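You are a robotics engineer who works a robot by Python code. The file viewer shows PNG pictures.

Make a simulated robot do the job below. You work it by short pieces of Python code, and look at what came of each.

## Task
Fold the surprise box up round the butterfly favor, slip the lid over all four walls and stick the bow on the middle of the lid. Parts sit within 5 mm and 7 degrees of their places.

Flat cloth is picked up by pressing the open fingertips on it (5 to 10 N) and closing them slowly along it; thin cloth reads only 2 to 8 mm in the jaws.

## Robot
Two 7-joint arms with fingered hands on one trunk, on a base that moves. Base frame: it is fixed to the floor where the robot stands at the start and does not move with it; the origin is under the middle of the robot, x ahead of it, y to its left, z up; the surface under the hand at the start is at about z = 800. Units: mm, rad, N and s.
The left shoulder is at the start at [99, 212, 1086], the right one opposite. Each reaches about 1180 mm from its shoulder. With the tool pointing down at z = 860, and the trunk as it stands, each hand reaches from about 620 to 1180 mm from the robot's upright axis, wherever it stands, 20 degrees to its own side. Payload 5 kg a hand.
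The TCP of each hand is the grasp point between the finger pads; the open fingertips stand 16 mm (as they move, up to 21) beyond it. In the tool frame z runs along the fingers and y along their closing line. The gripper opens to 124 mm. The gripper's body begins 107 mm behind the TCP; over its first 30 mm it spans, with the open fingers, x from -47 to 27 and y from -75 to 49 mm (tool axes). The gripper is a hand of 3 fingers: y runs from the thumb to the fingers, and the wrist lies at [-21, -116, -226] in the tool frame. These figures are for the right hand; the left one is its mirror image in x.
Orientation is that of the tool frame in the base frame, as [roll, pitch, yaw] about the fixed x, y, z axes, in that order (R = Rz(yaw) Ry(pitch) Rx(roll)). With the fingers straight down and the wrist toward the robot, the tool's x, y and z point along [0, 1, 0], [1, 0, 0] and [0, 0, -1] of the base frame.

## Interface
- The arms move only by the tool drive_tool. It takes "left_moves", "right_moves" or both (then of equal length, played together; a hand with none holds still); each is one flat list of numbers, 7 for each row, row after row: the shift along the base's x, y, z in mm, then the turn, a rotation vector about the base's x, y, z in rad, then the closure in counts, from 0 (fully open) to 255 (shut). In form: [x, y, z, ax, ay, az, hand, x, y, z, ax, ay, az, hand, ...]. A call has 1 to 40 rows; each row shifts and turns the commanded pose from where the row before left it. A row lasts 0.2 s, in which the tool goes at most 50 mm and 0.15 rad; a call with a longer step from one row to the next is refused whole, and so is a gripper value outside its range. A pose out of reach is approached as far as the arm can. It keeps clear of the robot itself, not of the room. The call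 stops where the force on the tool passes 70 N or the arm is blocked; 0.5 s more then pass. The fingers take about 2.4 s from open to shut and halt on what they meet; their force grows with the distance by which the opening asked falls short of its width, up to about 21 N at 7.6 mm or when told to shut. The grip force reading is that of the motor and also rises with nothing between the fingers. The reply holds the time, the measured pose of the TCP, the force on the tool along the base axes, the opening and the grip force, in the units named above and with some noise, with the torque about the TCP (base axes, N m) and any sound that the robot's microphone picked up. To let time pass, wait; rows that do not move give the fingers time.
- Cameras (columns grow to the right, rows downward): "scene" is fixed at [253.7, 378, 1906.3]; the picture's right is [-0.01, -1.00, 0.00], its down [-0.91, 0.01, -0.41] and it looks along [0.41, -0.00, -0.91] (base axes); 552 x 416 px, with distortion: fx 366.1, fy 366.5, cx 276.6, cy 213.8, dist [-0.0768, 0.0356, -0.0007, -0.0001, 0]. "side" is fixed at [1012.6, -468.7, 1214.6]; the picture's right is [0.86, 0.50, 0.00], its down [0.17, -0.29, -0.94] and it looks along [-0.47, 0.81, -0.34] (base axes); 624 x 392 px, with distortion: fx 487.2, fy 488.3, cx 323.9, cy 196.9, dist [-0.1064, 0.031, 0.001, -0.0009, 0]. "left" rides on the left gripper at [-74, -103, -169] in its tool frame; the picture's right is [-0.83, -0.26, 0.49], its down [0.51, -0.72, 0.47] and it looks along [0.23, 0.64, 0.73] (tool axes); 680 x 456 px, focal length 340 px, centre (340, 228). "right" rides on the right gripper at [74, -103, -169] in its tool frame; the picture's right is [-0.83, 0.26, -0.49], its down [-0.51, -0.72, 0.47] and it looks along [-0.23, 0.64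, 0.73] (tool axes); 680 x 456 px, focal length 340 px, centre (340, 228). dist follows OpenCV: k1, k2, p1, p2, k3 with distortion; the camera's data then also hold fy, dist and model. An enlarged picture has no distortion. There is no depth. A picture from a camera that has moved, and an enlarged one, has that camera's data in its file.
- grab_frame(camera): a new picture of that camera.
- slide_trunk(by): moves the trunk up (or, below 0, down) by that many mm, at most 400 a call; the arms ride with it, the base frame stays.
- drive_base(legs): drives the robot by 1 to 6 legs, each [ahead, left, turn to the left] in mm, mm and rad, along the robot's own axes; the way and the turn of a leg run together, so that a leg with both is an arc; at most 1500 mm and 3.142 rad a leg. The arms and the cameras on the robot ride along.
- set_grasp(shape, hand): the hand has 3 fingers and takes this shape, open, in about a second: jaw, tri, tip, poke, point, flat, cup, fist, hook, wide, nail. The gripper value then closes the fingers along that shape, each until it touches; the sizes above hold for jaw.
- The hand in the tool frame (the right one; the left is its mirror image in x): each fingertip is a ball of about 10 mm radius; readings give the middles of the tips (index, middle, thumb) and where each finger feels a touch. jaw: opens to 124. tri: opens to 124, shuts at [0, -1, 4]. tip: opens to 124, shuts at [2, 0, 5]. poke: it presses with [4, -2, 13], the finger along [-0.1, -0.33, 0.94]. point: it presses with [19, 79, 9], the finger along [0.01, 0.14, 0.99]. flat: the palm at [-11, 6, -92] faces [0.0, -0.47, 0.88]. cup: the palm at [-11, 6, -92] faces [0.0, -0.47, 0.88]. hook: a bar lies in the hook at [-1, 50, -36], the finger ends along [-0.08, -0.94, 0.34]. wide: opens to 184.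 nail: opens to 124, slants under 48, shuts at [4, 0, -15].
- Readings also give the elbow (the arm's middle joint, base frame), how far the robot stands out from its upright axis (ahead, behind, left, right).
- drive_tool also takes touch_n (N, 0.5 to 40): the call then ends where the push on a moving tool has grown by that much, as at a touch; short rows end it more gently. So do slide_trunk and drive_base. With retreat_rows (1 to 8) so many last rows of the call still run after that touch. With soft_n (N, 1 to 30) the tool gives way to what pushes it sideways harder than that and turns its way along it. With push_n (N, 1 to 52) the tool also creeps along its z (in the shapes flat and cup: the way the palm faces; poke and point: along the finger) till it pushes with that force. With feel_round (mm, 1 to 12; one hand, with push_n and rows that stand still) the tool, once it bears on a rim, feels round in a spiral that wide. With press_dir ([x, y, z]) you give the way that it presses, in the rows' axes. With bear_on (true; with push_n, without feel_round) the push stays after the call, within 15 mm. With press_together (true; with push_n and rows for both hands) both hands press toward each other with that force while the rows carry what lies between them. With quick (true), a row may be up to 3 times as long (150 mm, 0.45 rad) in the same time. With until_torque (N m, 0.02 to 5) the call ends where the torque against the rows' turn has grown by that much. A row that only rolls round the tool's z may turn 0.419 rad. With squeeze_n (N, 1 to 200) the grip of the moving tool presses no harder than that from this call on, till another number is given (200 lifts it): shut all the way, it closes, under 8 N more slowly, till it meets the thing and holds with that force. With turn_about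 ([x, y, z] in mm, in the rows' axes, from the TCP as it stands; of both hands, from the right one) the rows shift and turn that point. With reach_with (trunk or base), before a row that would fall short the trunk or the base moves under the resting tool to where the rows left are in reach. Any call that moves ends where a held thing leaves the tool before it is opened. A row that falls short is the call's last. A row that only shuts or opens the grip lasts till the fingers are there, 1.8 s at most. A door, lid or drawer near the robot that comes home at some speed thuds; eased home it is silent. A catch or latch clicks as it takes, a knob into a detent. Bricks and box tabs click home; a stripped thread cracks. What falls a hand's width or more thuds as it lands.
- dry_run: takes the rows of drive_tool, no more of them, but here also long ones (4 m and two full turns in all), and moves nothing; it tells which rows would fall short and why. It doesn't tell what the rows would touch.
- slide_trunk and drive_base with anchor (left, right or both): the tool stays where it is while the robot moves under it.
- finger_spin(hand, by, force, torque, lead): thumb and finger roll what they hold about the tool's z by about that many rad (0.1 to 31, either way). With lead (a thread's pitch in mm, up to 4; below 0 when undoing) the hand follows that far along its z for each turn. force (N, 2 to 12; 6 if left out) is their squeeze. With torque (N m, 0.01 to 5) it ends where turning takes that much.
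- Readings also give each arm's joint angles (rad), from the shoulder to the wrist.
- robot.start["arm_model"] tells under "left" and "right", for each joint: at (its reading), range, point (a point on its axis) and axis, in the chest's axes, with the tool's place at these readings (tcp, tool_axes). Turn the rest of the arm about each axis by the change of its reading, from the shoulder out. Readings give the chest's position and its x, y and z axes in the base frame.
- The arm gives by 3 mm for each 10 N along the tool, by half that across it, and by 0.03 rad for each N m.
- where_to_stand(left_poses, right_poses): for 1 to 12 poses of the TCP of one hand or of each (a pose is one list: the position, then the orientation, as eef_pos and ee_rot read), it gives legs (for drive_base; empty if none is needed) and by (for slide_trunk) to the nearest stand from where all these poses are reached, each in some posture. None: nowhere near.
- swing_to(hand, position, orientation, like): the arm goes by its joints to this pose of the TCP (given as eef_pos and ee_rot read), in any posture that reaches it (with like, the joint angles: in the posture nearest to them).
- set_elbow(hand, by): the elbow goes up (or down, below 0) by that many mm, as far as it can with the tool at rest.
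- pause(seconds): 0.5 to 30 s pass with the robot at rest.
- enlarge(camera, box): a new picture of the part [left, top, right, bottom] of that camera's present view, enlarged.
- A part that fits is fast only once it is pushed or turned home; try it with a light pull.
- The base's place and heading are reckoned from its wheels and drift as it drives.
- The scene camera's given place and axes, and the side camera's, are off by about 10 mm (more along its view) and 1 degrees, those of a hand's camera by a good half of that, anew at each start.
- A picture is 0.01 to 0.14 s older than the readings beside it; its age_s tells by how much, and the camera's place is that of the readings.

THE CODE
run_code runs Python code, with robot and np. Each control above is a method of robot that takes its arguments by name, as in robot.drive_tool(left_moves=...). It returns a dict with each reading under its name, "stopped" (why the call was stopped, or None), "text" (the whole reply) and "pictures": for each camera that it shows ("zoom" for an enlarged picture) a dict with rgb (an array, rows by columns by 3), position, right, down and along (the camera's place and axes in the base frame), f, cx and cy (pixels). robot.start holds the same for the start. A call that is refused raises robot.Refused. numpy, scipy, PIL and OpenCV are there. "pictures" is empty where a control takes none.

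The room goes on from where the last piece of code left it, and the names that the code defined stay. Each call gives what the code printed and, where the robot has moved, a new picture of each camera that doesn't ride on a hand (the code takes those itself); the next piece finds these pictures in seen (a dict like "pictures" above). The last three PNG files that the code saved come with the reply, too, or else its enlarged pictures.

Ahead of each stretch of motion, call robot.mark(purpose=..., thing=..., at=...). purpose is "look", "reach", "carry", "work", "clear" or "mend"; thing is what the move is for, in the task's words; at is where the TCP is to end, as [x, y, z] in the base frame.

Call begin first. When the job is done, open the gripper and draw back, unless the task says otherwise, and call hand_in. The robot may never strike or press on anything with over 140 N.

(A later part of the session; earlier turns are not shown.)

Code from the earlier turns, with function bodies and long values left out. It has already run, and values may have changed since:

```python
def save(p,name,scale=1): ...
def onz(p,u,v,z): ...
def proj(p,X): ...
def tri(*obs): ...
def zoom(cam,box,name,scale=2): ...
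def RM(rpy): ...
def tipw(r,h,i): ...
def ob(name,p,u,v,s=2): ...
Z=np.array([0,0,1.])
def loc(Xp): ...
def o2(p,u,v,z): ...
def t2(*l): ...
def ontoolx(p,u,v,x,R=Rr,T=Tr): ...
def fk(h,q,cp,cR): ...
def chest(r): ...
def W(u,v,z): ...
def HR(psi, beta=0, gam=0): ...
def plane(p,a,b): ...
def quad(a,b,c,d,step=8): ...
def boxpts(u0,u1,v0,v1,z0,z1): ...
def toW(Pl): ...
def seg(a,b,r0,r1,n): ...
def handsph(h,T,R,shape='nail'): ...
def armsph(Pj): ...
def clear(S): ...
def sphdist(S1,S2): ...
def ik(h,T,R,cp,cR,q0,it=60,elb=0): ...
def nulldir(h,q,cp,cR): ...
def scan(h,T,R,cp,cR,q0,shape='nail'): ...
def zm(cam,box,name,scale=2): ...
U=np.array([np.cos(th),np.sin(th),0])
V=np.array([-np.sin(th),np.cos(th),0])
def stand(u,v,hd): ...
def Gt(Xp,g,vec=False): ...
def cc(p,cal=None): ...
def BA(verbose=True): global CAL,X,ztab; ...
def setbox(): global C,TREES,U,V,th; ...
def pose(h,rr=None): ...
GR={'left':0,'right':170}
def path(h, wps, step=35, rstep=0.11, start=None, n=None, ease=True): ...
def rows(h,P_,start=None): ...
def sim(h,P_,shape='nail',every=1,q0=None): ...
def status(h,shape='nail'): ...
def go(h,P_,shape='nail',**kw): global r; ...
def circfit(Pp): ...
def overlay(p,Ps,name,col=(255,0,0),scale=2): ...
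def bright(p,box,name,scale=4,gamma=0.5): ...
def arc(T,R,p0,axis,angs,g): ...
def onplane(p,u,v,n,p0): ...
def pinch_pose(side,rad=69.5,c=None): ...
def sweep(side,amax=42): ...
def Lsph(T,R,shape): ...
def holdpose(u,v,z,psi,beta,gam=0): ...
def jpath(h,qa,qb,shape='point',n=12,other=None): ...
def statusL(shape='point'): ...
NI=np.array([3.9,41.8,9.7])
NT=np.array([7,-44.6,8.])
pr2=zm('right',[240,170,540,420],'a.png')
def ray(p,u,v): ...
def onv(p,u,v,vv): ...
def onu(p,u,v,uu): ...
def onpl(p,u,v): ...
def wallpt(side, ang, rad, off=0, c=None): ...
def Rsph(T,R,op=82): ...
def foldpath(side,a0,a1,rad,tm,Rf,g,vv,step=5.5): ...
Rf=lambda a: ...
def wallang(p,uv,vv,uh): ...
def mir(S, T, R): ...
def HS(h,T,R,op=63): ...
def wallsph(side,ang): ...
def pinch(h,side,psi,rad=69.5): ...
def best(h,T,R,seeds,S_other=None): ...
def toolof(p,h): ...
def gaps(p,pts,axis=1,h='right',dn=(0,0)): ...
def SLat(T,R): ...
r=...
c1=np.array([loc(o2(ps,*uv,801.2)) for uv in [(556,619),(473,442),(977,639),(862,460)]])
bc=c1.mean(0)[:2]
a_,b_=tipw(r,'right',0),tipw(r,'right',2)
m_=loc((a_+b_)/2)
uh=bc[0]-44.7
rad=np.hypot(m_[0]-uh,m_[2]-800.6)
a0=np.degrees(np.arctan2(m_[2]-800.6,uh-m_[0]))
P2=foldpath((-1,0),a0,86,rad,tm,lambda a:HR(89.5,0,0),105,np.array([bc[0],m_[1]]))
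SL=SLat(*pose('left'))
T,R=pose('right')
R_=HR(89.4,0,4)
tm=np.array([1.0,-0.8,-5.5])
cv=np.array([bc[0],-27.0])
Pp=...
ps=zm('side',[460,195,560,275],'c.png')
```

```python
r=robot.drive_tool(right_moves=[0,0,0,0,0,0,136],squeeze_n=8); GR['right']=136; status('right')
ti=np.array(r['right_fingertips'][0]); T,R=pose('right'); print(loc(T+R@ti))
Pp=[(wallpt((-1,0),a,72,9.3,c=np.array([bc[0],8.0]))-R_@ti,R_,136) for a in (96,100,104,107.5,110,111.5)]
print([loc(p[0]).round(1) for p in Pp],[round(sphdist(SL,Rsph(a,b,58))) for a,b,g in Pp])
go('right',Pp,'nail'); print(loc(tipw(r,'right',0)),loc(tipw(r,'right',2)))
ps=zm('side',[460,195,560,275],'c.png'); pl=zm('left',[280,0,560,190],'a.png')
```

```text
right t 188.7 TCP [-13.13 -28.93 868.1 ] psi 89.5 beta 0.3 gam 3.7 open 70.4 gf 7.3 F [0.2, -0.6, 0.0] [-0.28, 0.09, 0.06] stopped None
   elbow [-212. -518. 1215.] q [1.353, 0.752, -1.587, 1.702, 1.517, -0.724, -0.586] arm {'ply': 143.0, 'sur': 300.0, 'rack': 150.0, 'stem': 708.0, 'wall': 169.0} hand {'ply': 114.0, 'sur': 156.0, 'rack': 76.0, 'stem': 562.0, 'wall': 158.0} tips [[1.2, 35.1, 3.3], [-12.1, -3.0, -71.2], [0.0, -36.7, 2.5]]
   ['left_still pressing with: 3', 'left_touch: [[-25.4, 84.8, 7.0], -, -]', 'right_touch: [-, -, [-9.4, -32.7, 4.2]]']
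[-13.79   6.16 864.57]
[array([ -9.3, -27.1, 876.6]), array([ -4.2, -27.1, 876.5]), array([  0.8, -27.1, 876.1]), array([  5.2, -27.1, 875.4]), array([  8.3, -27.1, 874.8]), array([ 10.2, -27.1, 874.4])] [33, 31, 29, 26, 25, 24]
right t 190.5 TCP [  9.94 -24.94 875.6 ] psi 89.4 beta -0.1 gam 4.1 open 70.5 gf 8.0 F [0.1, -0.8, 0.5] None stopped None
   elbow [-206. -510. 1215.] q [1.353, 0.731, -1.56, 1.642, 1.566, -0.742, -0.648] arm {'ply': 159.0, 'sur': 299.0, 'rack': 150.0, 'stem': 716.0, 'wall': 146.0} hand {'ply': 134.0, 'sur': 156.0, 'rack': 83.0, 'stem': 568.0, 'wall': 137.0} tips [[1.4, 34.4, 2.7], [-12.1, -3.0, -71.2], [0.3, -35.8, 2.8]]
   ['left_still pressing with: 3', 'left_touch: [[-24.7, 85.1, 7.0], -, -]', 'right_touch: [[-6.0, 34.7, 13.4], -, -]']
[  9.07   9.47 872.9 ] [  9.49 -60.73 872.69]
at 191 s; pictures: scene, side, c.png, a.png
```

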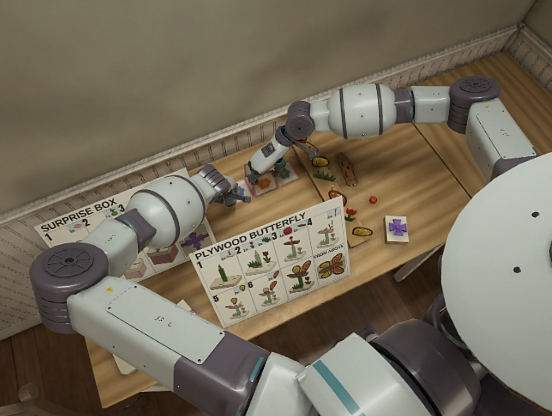

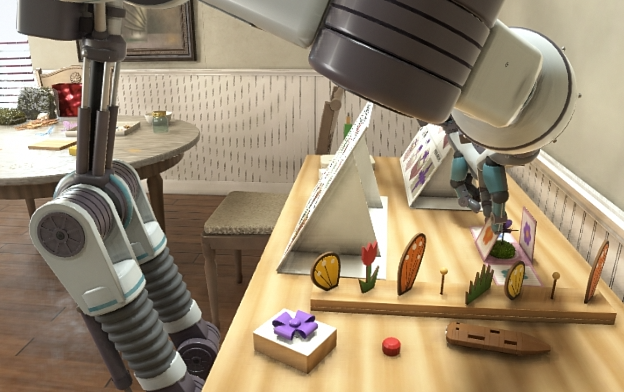

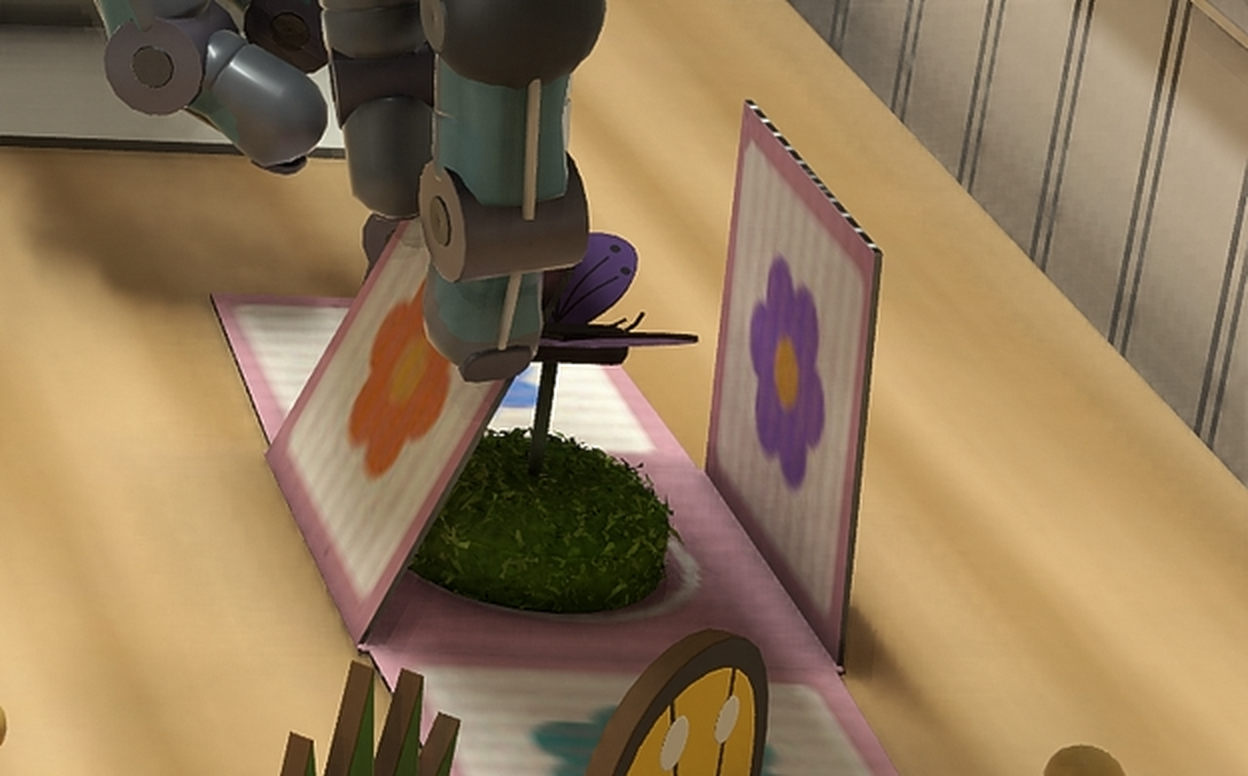

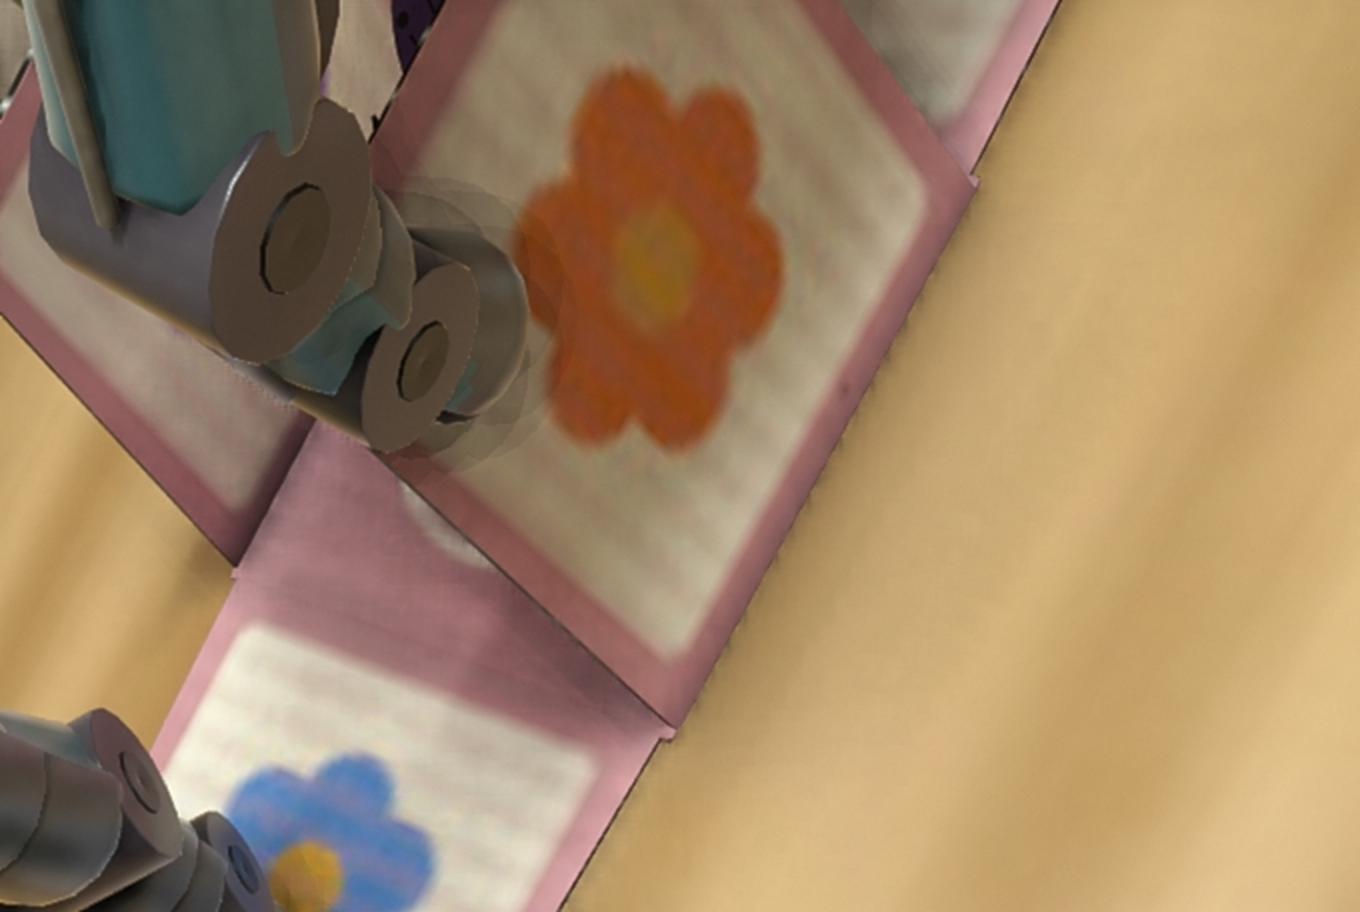

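```python
c1=np.array([loc(o2(ps,*uv,801.2)) for uv in [(360,648),(266,455),(840,671),(706,470)]]); print(c1,c1.mean(0))
a=onv(ps,364,643,-64.6); b=onv(ps,513,380,-62.4); print(a,b,'near edge',np.degrees(np.arctan2(b[2]-a[2],-(b[0]-a[0]))))
a=onv(ps,272,452,24); b=onv(ps,402,222,21.5); print(a,b,'far edge',np.degrees(np.arctan2(b[2]-a[2],-(b[0]-a[0]))))
print('stem top',onv(ps,549,362,-23.5),'foot',onv(ps,537,470,-22.5),'base right rim',onv(ps,667,575,-27),'ring right',loc(o2(ps,699,577,801.2)))
```

```text
[[ -7.41 -64.45 801.2 ]
 [ -7.22  23.42 801.2 ]
 [ 82.26 -65.71 801.2 ]
 [ 83.45  24.41 801.2 ]] [ 37.77 -20.58 801.2 ]
[ -6.82 -64.6  802.38] [ 14.93 -62.4  857.86] near edge 111.40893752054963
[ -5.91  24.   801.68] [ 14.03  21.5  855.92] far edge 110.18814693323185
stem top [ 33.3 -23.5 845.1] foot [ 34.26 -22.5  821.15] base right rim [ 60.93 -27.   801.34] ring right [ 67.15 -27.04 801.2 ]
at 191 s; pictures: none, as the robot has not moved
```

```python
d=U*4.0-Z*1.6
r=robot.drive_tool(right_moves=[*(d/2),0,0,0,136]*2); status('right')
ps=zm('side',[460,195,560,275],'c.png')
r=robot.pause(seconds=12)
```

```text
right t 194.1 TCP [  9.57 -24.78 876.  ] psi 89.4 beta -0.1 gam 4.1 open 70.5 gf 8.1 F [-0.8, 0.2, -0.4] None stopped stopped in row 2 (right hand): the held thing left the tool; the commanded pose is now the measured one
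   elbow [-206. -510. 1215.] q [1.353, 0.731, -1.56, 1.644, 1.566, -0.742, -0.648] arm {'ply': 158.0, 'sur': 298.0, 'rack': 150.0, 'stem': 715.0, 'wall': 147.0} hand {'ply': 133.0, 'sur': 156.0, 'rack': 84.0, 'stem': 568.0, 'wall': 137.0} tips [[1.0, 34.1, 2.4], [-12.1, -3.0, -71.2], [0.3, -35.8, 2.8]]
   ['left_still pressing with: 3', 'left_touch: [[-26.3, 85.3, 8.2], -, -]', 'stopped in row 2 (right hand): the held thing left the tool; the commanded pose is now the measured one']
at 207 s; pictures: scene, side, c.png
```

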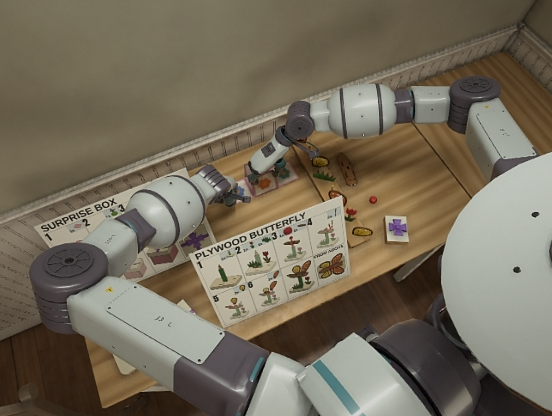

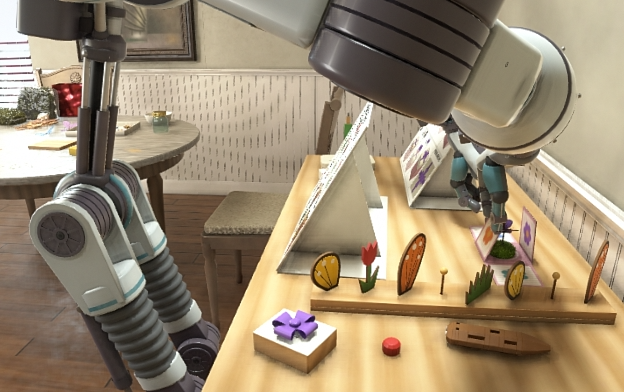

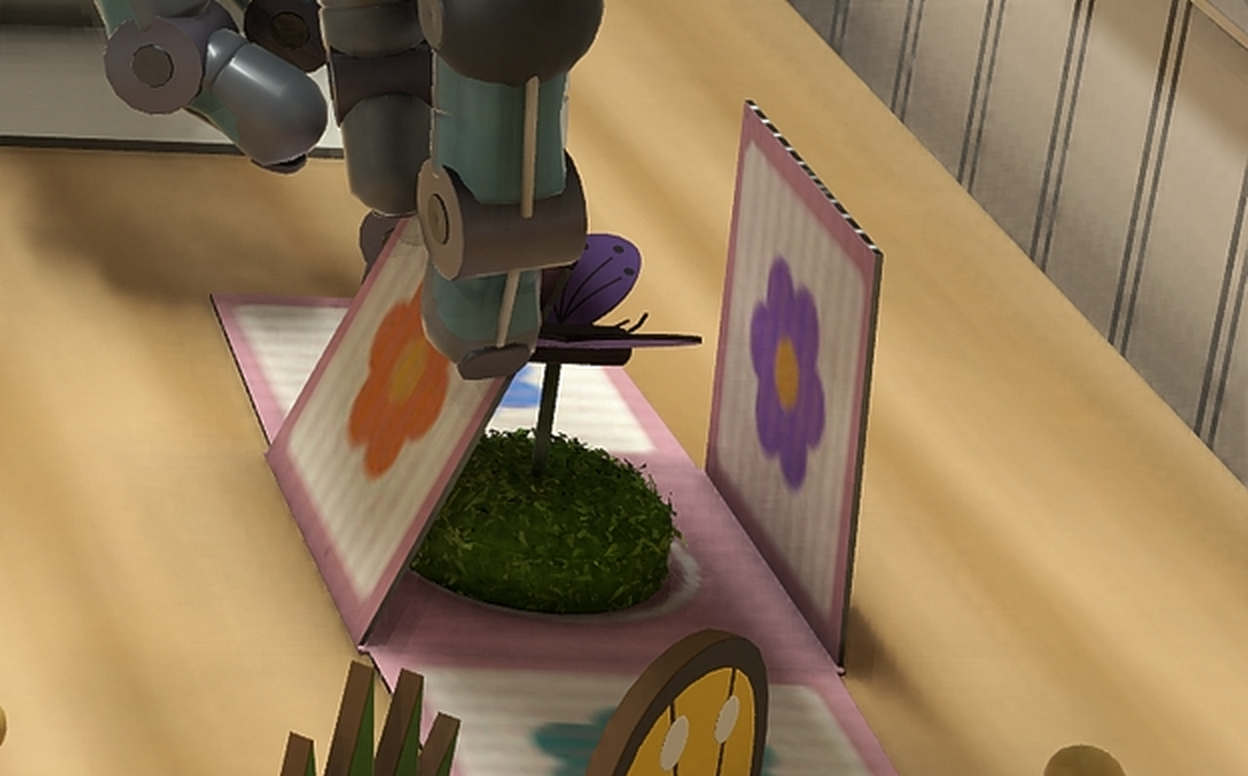

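```python
d=U*4.2-Z*1.7
r=robot.drive_tool(right_moves=[*(d/2),0,0,0,136]*2); status('right')
ps=zm('side',[460,195,560,275],'c.png')
```

```text
right t 209.7 TCP [ 14.13 -25.62 871.9 ] psi 89.4 beta -0.3 gam 4.1 open 70.5 gf 8.2 F [-0.6, -1.0, 0.6] None stopped None
   elbow [-204. -508. 1212.] q [1.351, 0.726, -1.555, 1.627, 1.576, -0.745, -0.663] arm {'ply': 161.0, 'sur': 299.0, 'rack': 147.0, 'stem': 718.0, 'wall': 141.0} hand {'ply': 139.0, 'sur': 158.0, 'rack': 82.0, 'stem': 571.0, 'wall': 132.0} tips [[1.1, 34.0, 3.2], [-12.1, -3.0, -71.2], [0.3, -35.8, 2.8]]
   ['left_still pressing with: 3', 'left_touch: [[-26.5, 84.9, 7.1], -, -]', 'right_touch: [[-5.9, 35.1, 13.7], -, -]']
at 210 s; pictures: scene, side, c.png
```

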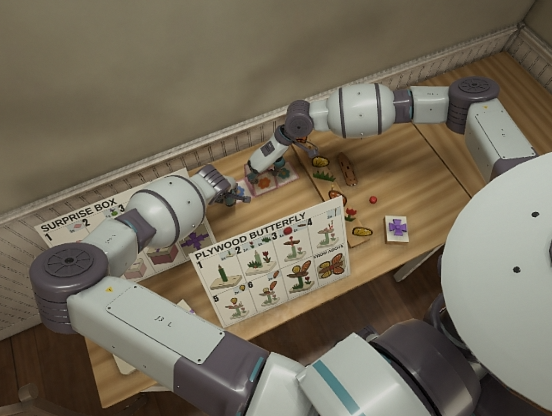

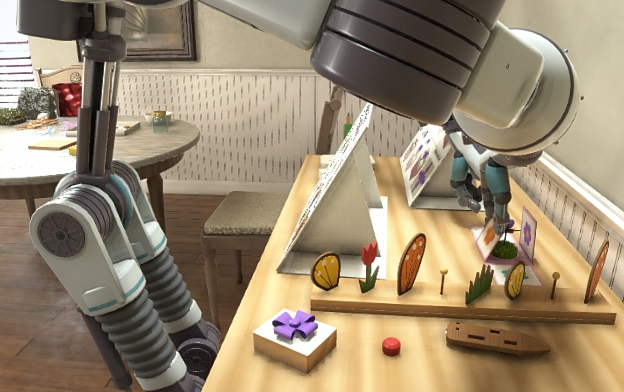

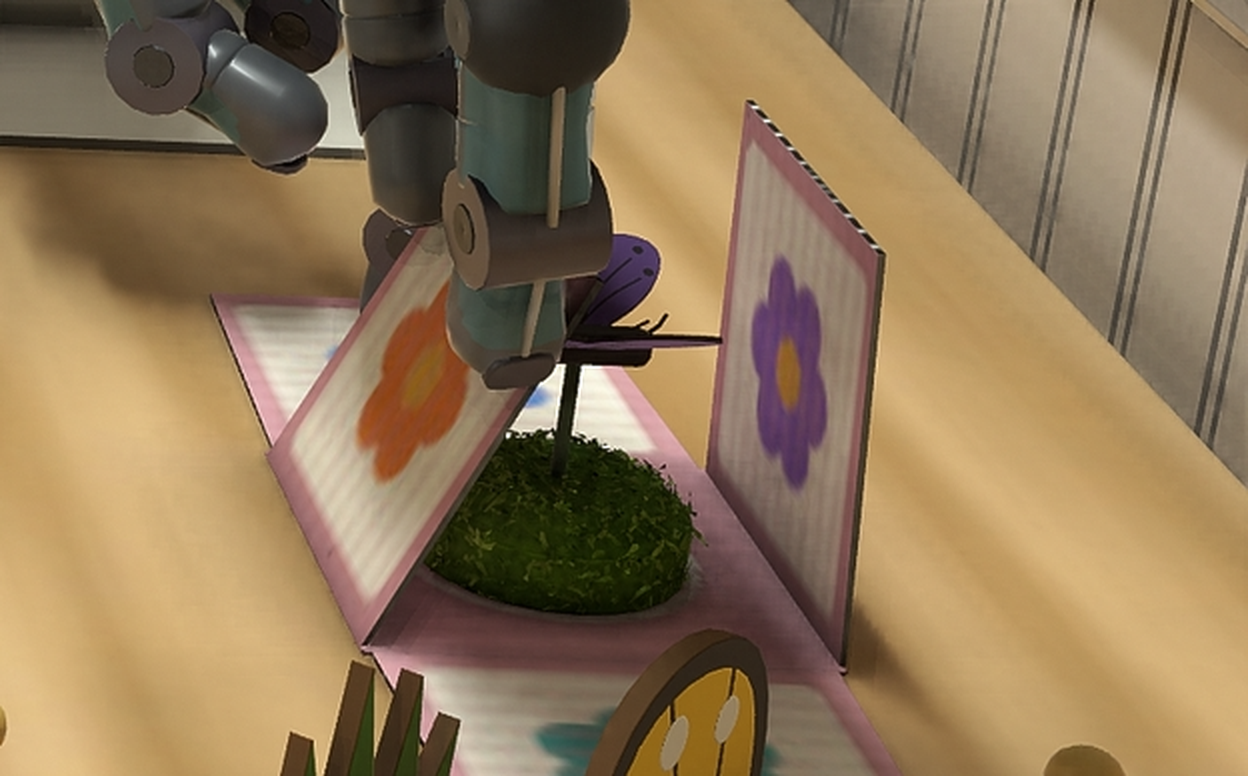

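```python
a=onv(ps,367,645,-64.6); b=onv(ps,534,388,-62.4); print('near edge',np.degrees(np.arctan2(b[2]-a[2],-(b[0]-a[0]))))
a=onv(ps,274,453,24); b=onv(ps,420,229,21.5); print('far edge',np.degrees(np.arctan2(b[2]-a[2],-(b[0]-a[0]))))
r=robot.pause(seconds=8)
T,R=pose('right')
Pp=[(T-U*6+Z*2,R,124),(T-U*15+Z*6,R,124),(T-U*25+Z*11,R,124),(T-U*34+Z*20-V*3,R,124),(T-U*36+Z*36-V*10,R,124)]
robot.mark(purpose='clear',thing='surprise box wall',at=[float(x) for x in Pp[-1][0]])
go('right',Pp,'nail')
ps=zm('side',[460,195,560,275],'c.png'); pl=zm('left',[280,0,560,190],'a.png'); pr=zm('right',[240,170,640,440],'b.png')
```

```text
near edge 114.85925543036326
far edge 113.72078594158972
right t 221.4 TCP [-20.67 -34.97 909.7 ] psi 89.4 beta -0.3 gam 4.1 open 65.0 gf 0.0 F [-0.7, 0.6, -0.2] None stopped None
   elbow [-218. -534. 1229.] q [1.374, 0.798, -1.548, 1.775, 1.515, -0.768, -0.55] arm {'ply': 155.0, 'sur': 317.0, 'rack': 179.0, 'stem': 722.0, 'wall': 177.0} hand {'ply': 101.0, 'sur': 159.0, 'rack': 83.0, 'stem': 565.0, 'wall': 167.0} tips [[0.6, 40.4, -1.3], [-12.9, -5.1, -57.8], [0.4, -43.1, -0.1]]
   ['left_still pressing with: 3', 'left_touch: [[-25.3, 84.7, 8.6], -, -]']
at 221 s; pictures: scene, side, c.png, a.png, b.png
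```

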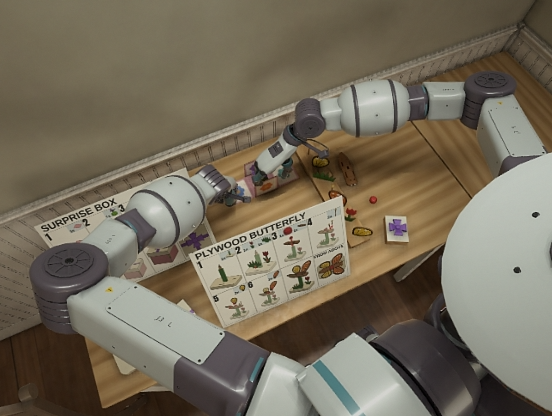

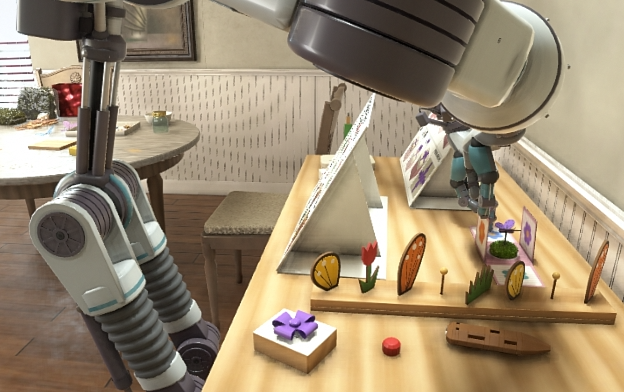

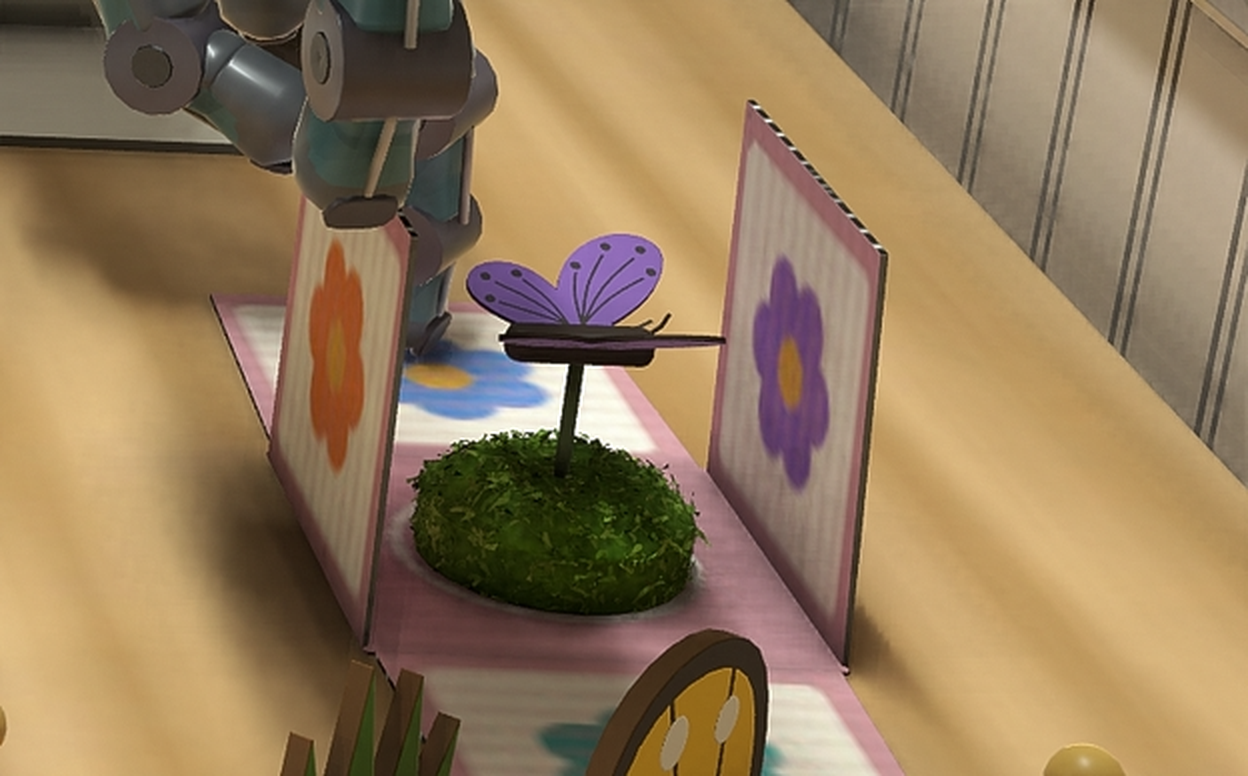

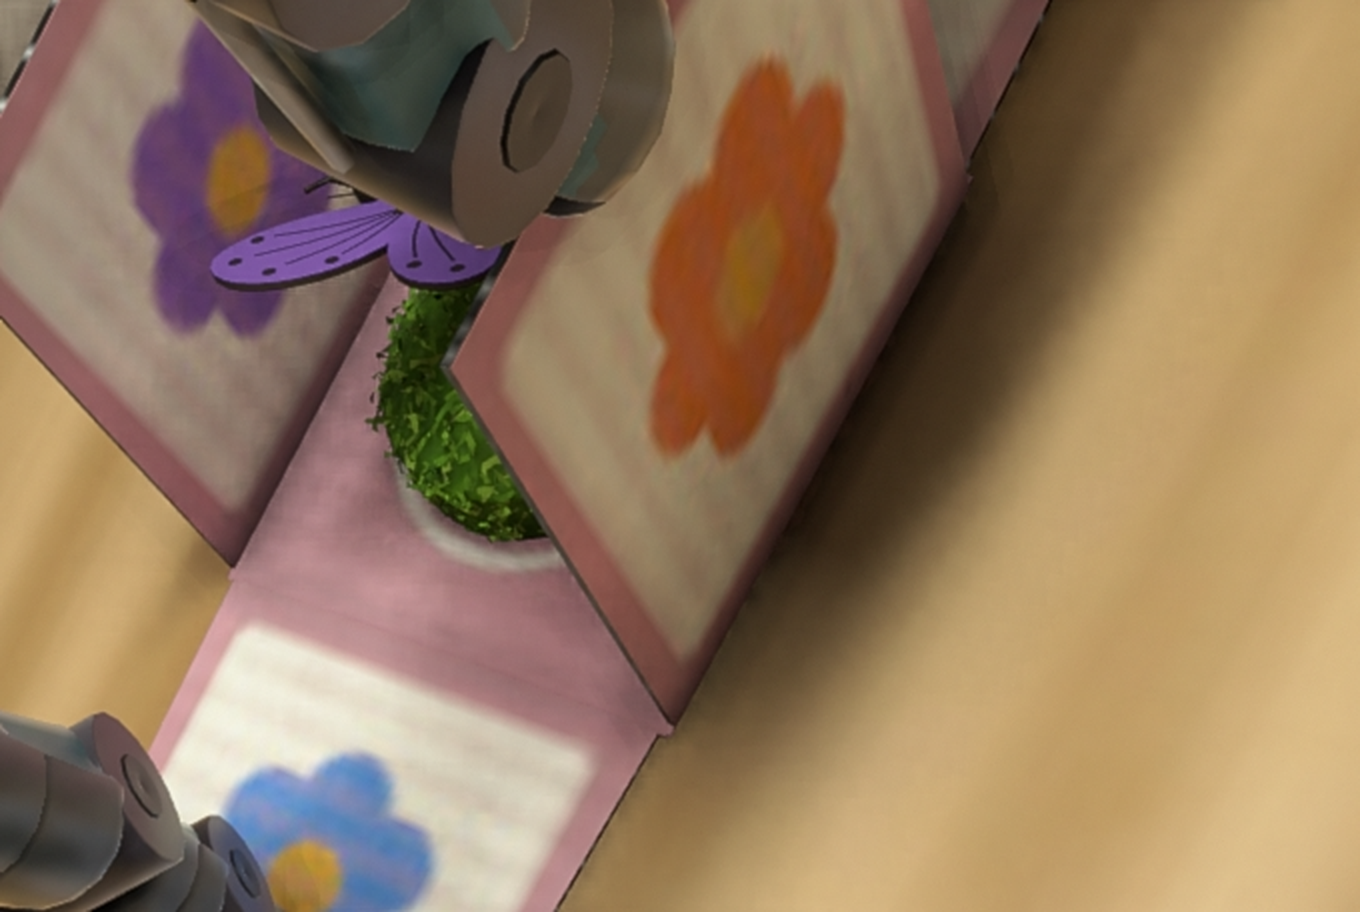

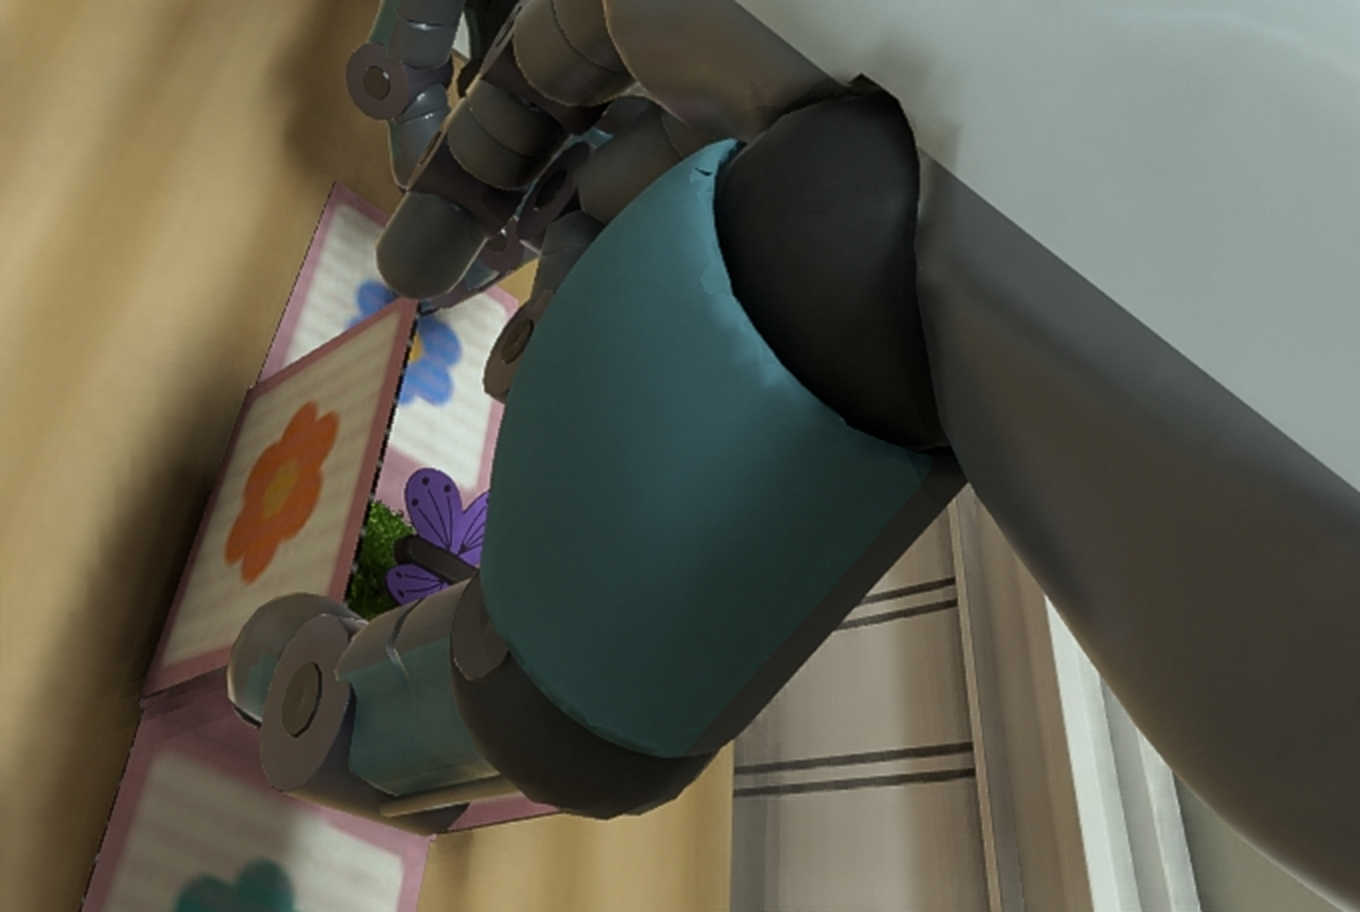

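```python
c1=np.array([loc(o2(ps,*uv,801.2)) for uv in [(366,649),(269,455),(847,672),(709,470)]]); print(c1,c1.mean(0))
a=onv(ps,368,645,-64.4); b=onv(ps,414,236,-61.1); print(a,b,'orange',np.degrees(np.arctan2(b[2]-a[2],-(b[0]-a[0]))))
a=onv(ps,847,668,-65); b=onv(ps,885,254,-61.8); print(a,b,'purple',np.degrees(np.arctan2(b[2]-a[2],(b[0]-a[0]))))
bc=c1.mean(0)[:2]; cp,cR=chest(r); SL=SLat(*pose('left')); WP=wallsph((1,0),93)+wallsph((-1,0),92)
Rq=HR(3.4,0,9); Tt=W(bc[0]-1.3,bc[1]-44.7-73,800.0)-Rq@np.array([5.4,-1.4,9.0]); print(loc(Tt),loc(Tt+Rq@NI),loc(Tt+Rq@NT))
GR['right']=124
PT=path('right',[(W(-5,-70,925),HR(68,0,5),136),(W(20,-112,915),HR(32,0,8),136),(W(36,-136,870),HR(8,0,9),124),(Tt+Z*5,Rq,124)],step=30)
PT=[(a,b,136 if i<len(PT)//2 else 124) for i,(a,b,g) in enumerate(PT)]
q_=sim('right',PT,'nail',every=2); print([round(sphdist(SL,Rsph(a,b,63))) for a,b,g in PT]); print([round(sphdist(WP,Rsph(a,b,63))) for a,b,g in PT])
PA=arc(Tt,Rq,W(0,bc[1]-44.7,800.5),-U,np.arange(0,31,5.),132); sim('right',PA,'nail',q0=q_); print([round(sphdist(SL,Rsph(a,b,63))) for a,b,g in PA],[round(sphdist(WP,Rsph(a,b,63))) for a,b,g in PA])
qq=q_; PjL=fk('left',r['left_joint angles'],cp,cR)[2]
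for T_,R__,g in PA: qq,_=ik('right',T_,R__,cp,cR,qq); print(round(sphdist(armsph(fk('right',qq,cp,cR)[2]),SL+armsph(PjL))),end=' ')
```

```text
[[ -6.35 -64.77 801.2 ]
 [ -6.59  23.48 801.2 ]
 [ 83.46 -66.01 801.2 ]
 [ 84.08  24.47 801.2 ]] [ 38.65 -20.71 801.2 ]
[ -5.96 -64.4  801.89] [ -6.37 -61.1  885.96] orange 89.71903842011893
[ 83.73 -65.   801.54] [ 79.19 -61.8  885.92] purple 93.08594112026266
[  38.98 -142.24  809.73] [  80.57 -137.43  799.54] [  -5.88 -139.24  800.74]
0 [-18. -41. 913.] True elb [-222. -542. 1234.] ply 155.0 hand rack 79.0 [ 1.38  0.81 -1.55  1.8   1.46 -0.75 -0.46]
2 [-12. -56. 921.] True elb [-230. -556. 1240.] ply 154.0 hand rack 73.0 [ 1.38  0.85 -1.55  1.84  1.32 -0.74 -0.23]
4 [ -4. -72. 925.] True elb [-239. -568. 1240.] ply 150.0 hand rack 68.0 [ 1.37  0.88 -1.54  1.89  1.12 -0.75  0.06]
6 [  4. -86. 924.] True elb [-247. -574. 1232.] ply 138.0 hand rack 62.0 [ 1.34  0.9  -1.51  1.93  0.91 -0.83  0.36]
8 [  13. -100.  920.] True elb [-252. -574. 1220.] ply 124.0 hand rack 56.0 [ 1.29  0.89 -1.47  1.95  0.73 -0.94  0.63]
10 [  21. -114.  914.] True elb [-252. -568. 1207.] ply 112.0 hand rack 50.0 [ 1.25  0.87 -1.44  1.96  0.6  -1.08  0.85]
12 [  30. -126.  897.] True elb [-251. -557. 1191.] ply 101.0 hand rack 36.0 [ 1.22  0.84 -1.43  1.94  0.51 -1.2   1.03]
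14 [  36. -136.  871.] True elb [-249. -542. 1172.] ply 87.0 hand rack 27.0 [ 1.18  0.8  -1.42  1.89  0.44 -1.3   1.19]
16 [  38. -141.  834.] True elb [-252. -532. 1154.] ply 82.0 hand rack 22.0 [ 1.13  0.77 -1.43  1.83  0.39 -1.3   1.25]
17 [  39. -142.  815.] True elb [-254. -527. 1145.] rack 75.0 hand rack 20.0 [ 1.11  0.76 -1.44  1.8   0.37 -1.29  1.28]
[47, 52, 58, 66, 74, 83, 93, 103, 113, 124, 133, 123, 114, 105, 98, 98, 100, 105]
[16, 18, 21, 25, 28, 31, 35, 40, 37, 34, 34, 37, 40, 44, 49, 50, 49, 49]
0 [  39. -142.  810.] True elb [-255. -526. 1143.] rack 70.0 hand rack 21.0 [ 1.11  0.76 -1.44  1.79  0.36 -1.28  1.28]
1 [  39. -141.  816.] True elb [-243. -512. 1145.] ply 73.0 hand rack 24.0 [ 1.14  0.72 -1.46  1.78  0.35 -1.37  1.25]
2 [  39. -139.  823.] True elb [-232. -495. 1146.] ply 65.0 hand rack 29.0 [ 1.16  0.69 -1.48  1.77  0.35 -1.46  1.21]
3 [  39. -137.  829.] True elb [-222. -478. 1147.] ply 60.0 hand rack 33.0 [ 1.18  0.65 -1.51  1.76  0.34 -1.55  1.18]
4 [  39. -134.  835.] True elb [-212. -460. 1149.] ply 58.0 hand rack 37.0 [ 1.21  0.61 -1.53  1.73  0.33 -1.62  1.15]
5 [  39. -131.  841.] True elb [-202. -440. 1150.] ply 59.0 hand rack 42.0 [ 1.23  0.57 -1.56  1.71  0.32 -1.7   1.12]
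6 [  39. -127.  847.] True elb [-194. -420. 1151.] ply 56.0 hand rack 47.0 [ 1.24  0.52 -1.59  1.67  0.31 -1.77  1.08]
[106, 95, 84, 75, 63, 43, 23] [48, 40, 33, 26, 20, 15, 10]
154 135 115 94 74 53 33
at 221 s; pictures: none, as the robot has not moved
```

```python
robot.mark(purpose='reach',thing='surprise box wall',at=[float(x) for x in Tt])
go('right',PT[:-1]+[(Tt+Z*9,Rq,124),(Tt+Z*6,Rq,124)],'nail')
pr=zm('right',[240,170,540,420],'a.png')
ps=zm('side',[475,235,565,300],'c.png')
```

```text
right t 225.7 TCP [  38.01 -141.73  816.2 ] psi 3.7 beta -0.0 gam 9.1 open 63.7 gf 0.1 F [-0.2, 0.0, 0.0] None stopped None
   elbow [-256. -528. 1148.] q [1.112, 0.761, -1.435, 1.803, 0.368, -1.292, 1.272] arm {'ply': 80.0, 'sur': 299.0, 'rack': 76.0, 'stem': 673.0, 'wall': 239.0} hand {'ply': 96.0, 'sur': 233.0, 'rack': 22.0, 'stem': 616.0, 'wall': 91.0} tips [[0.3, 41.7, -2.0], [-12.5, -3.9, -57.4], [-0.5, -42.6, -3.6]]
   ['left_still pressing with: 3', 'left_touch: [[-25.3, 84.6, 7.5], -, -]']
at 226 s; pictures: scene, side, a.png, c.png
```

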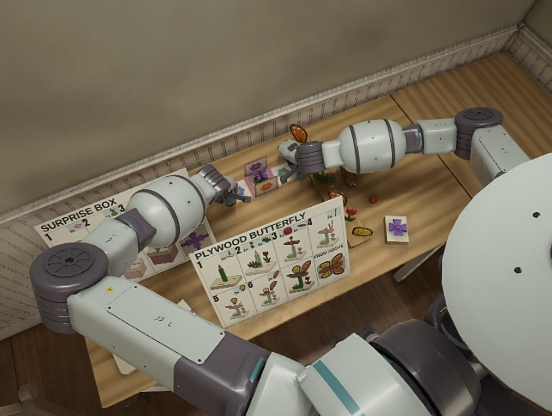

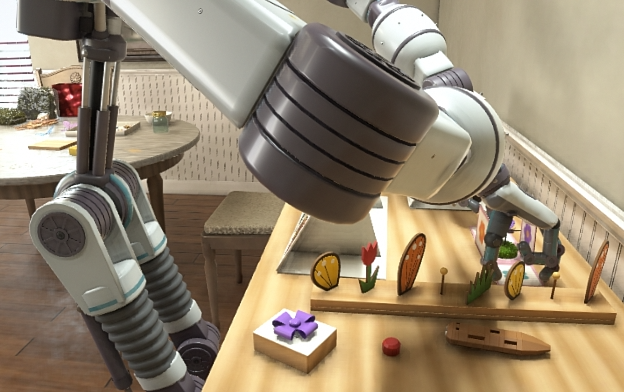

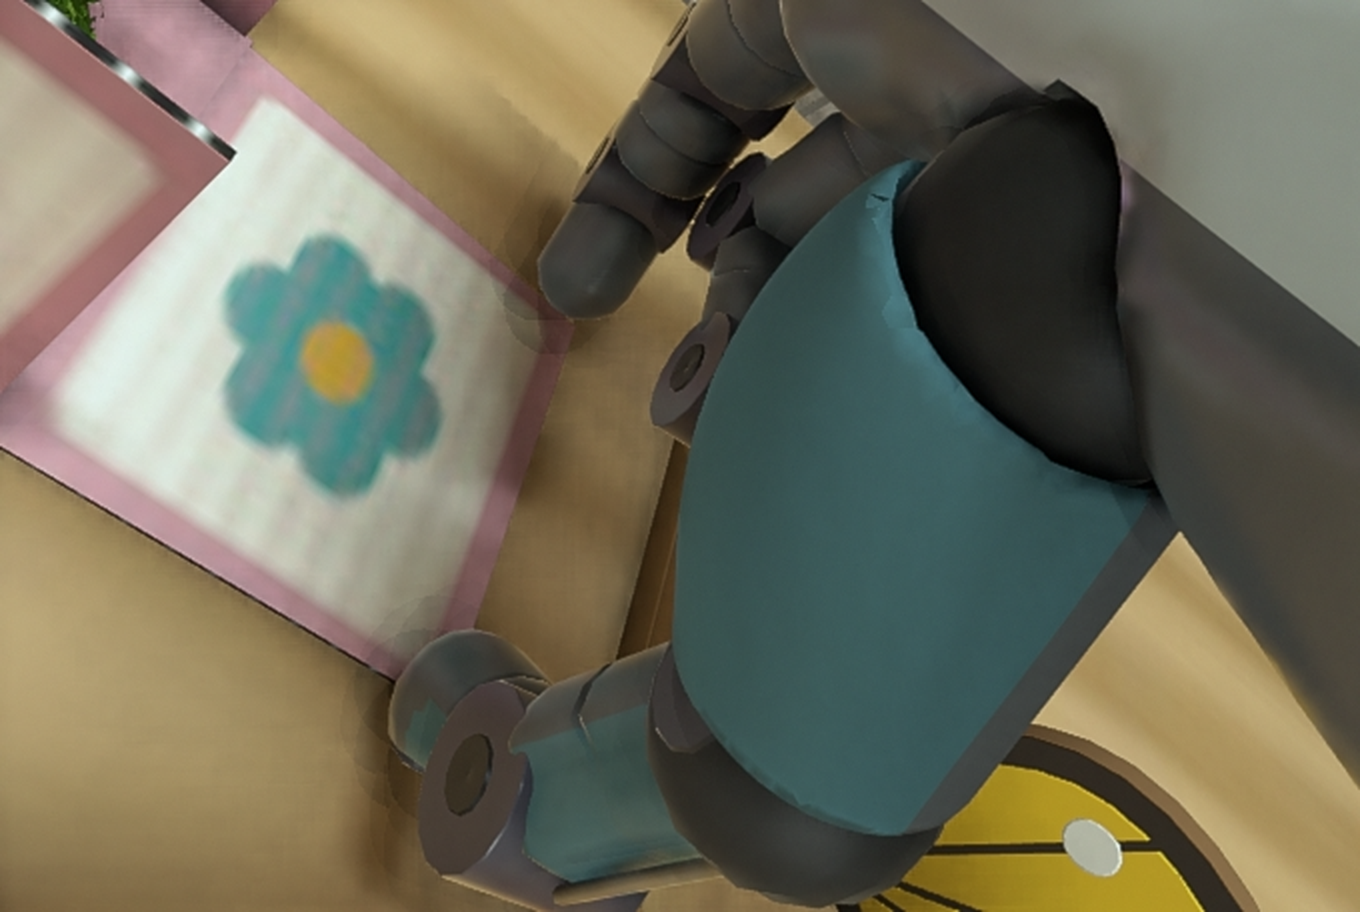

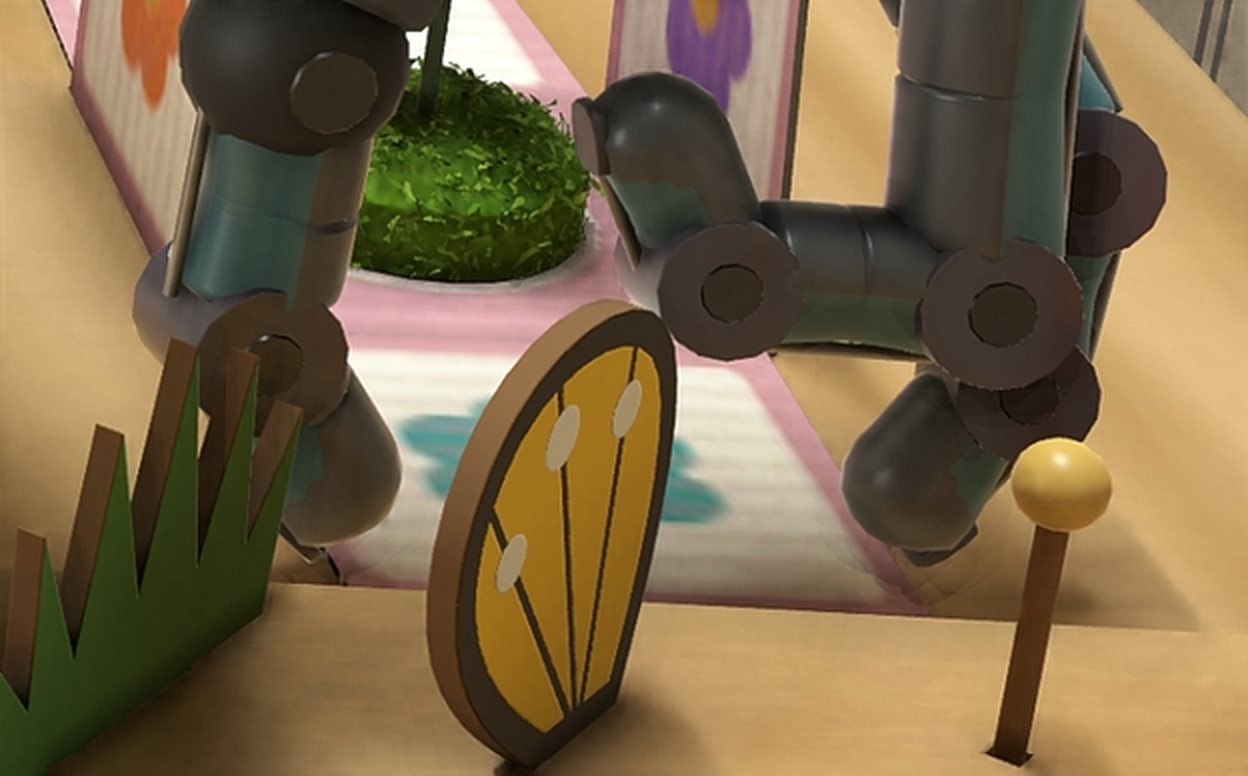

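```python
def isect(a,b,c,d):
    a,b,c,d=map(np.array,(a,b,c,d)); t=np.linalg.solve(np.array([b-a,c-d],float).T,c-a)[0]; return tuple(a+t*(b-a))
cn=isect((574,321),(473,628),(0,447),(393,679)); print(cn)
gaps(pr,[(574,321),(249,45),cn,(0,447)],axis=0)
print('purple ref'); cn=isect((621,362),(538,660),(36,493),(388,696)); gaps(pr2,[(621,362),(297,82),cn,(36,493)],axis=1)
T,R=pose('right'); print('index nail',loc(T+R@NI),'thumb nail',loc(T+R@NT))
print([loc(o2(ps,*uv,801.2)) for uv in [(925,603),(770,358),(346,582),(318,545)]], onv(ps,922,566,-137),onv(ps,308,563,-139))
```

```text
(np.float64(445.93988187364226), np.float64(710.2520422256616))
card z 803.7 index gap -0.99 thumb gap 5.26 nail heights 4.7 6.0 from outer edge 11.4 edge yaw 0.6
purple ref
card z 800.7 index gap 1.96 thumb gap 1.27 nail heights 1.5 2.4 from outer edge 23.0 edge yaw -1.2
index nail [  79.58 -136.7   806.03] thumb nail [  -6.85 -138.97  807.17]
[array([  80.15, -144.16,  801.2 ]), array([ 82.36, -68.52, 801.2 ]), array([  -2.01, -145.66,  801.2 ]), array([  -3.38, -135.04,  801.2 ])] [  81.85 -137.    803.26] [  -5.68 -139.    800.33]
at 226 s; pictures: none, as the robot has not moved
```

```python
T,R=pose('right'); s_=U*3.0+V*0.8
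go('right',[(T-Z*1+s_,R,124),(T-Z*2.5+s_,R,124),(T-Z*4+s_,R,124),(T-Z*6+s_,R,124),(T-Z*8+s_,R,124),(T-Z*10+s_,R,124)],'nail',touch_n=2.5)
r=robot.drive_tool(right_moves=[0,0,0,0,0,0,124]*4,push_n=9); status('right')
pr=zm('right',[240,170,540,420],'a.png')
ps=zm('side',[475,235,565,300],'c.png')
```

```text
right t 227.4 TCP [  40.93 -140.85  809.8 ] psi 3.7 beta -0.0 gam 9.1 open 63.5 gf 0.1 F [0.2, 0.3, 0.2] None stopped stopped in row 6 (right hand): the force on the tool changed by as much as was asked; the commanded pose now lies on the row's line, as far along as the tool got
   elbow [-256. -523. 1139.] q [1.105, 0.754, -1.431, 1.787, 0.361, -1.281, 1.271] arm {'ply': 82.0, 'sur': 297.0, 'rack': 71.0, 'stem': 673.0, 'wall': 236.0} hand {'ply': 100.0, 'sur': 232.0, 'rack': 21.0, 'stem': 616.0, 'wall': 88.0} tips [[0.3, 41.7, -2.0], [-12.5, -3.9, -57.4], [-0.5, -42.6, -3.6]]
   ['left_still pressing with: 3', 'left_touch: [[-24.8, 84.7, 6.5], -, -]', "stopped in row 6 (right hand): the force on the tool changed by as much as was asked; the commanded pose now lies on the row's line, as far along as the tool got"]
right t 228.7 TCP [  40.24 -140.43  810.6 ] psi 3.7 beta -0.4 gam 8.8 open 63.6 gf 0.1 F [-0.5, 0.9, 9.7] [-0.68, 0.28, 8.98] stopped None
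   elbow [-256. -527. 1140.] q [1.101, 0.756, -1.429, 1.784, 0.356, -1.274, 1.271] arm {'ply': 83.0, 'sur': 300.0, 'rack': 70.0, 'stem': 675.0, 'wall': 237.0} hand {'ply': 98.0, 'sur': 232.0, 'rack': 22.0, 'stem': 615.0, 'wall': 89.0} tips [[-0.4, 41.3, -2.3], [-12.5, -3.9, -57.4], [-0.5, -42.6, -3.6]]
   ['left_still pressing with: 3', 'left_touch: [[-25.3, 86.7, 7.2], -, -]', 'right_touch: [[4.2, 41.8, 10.2], -, [8.4, -44.8, 9.0]]']
at 229 s; pictures: scene, side, a.png, c.png
```

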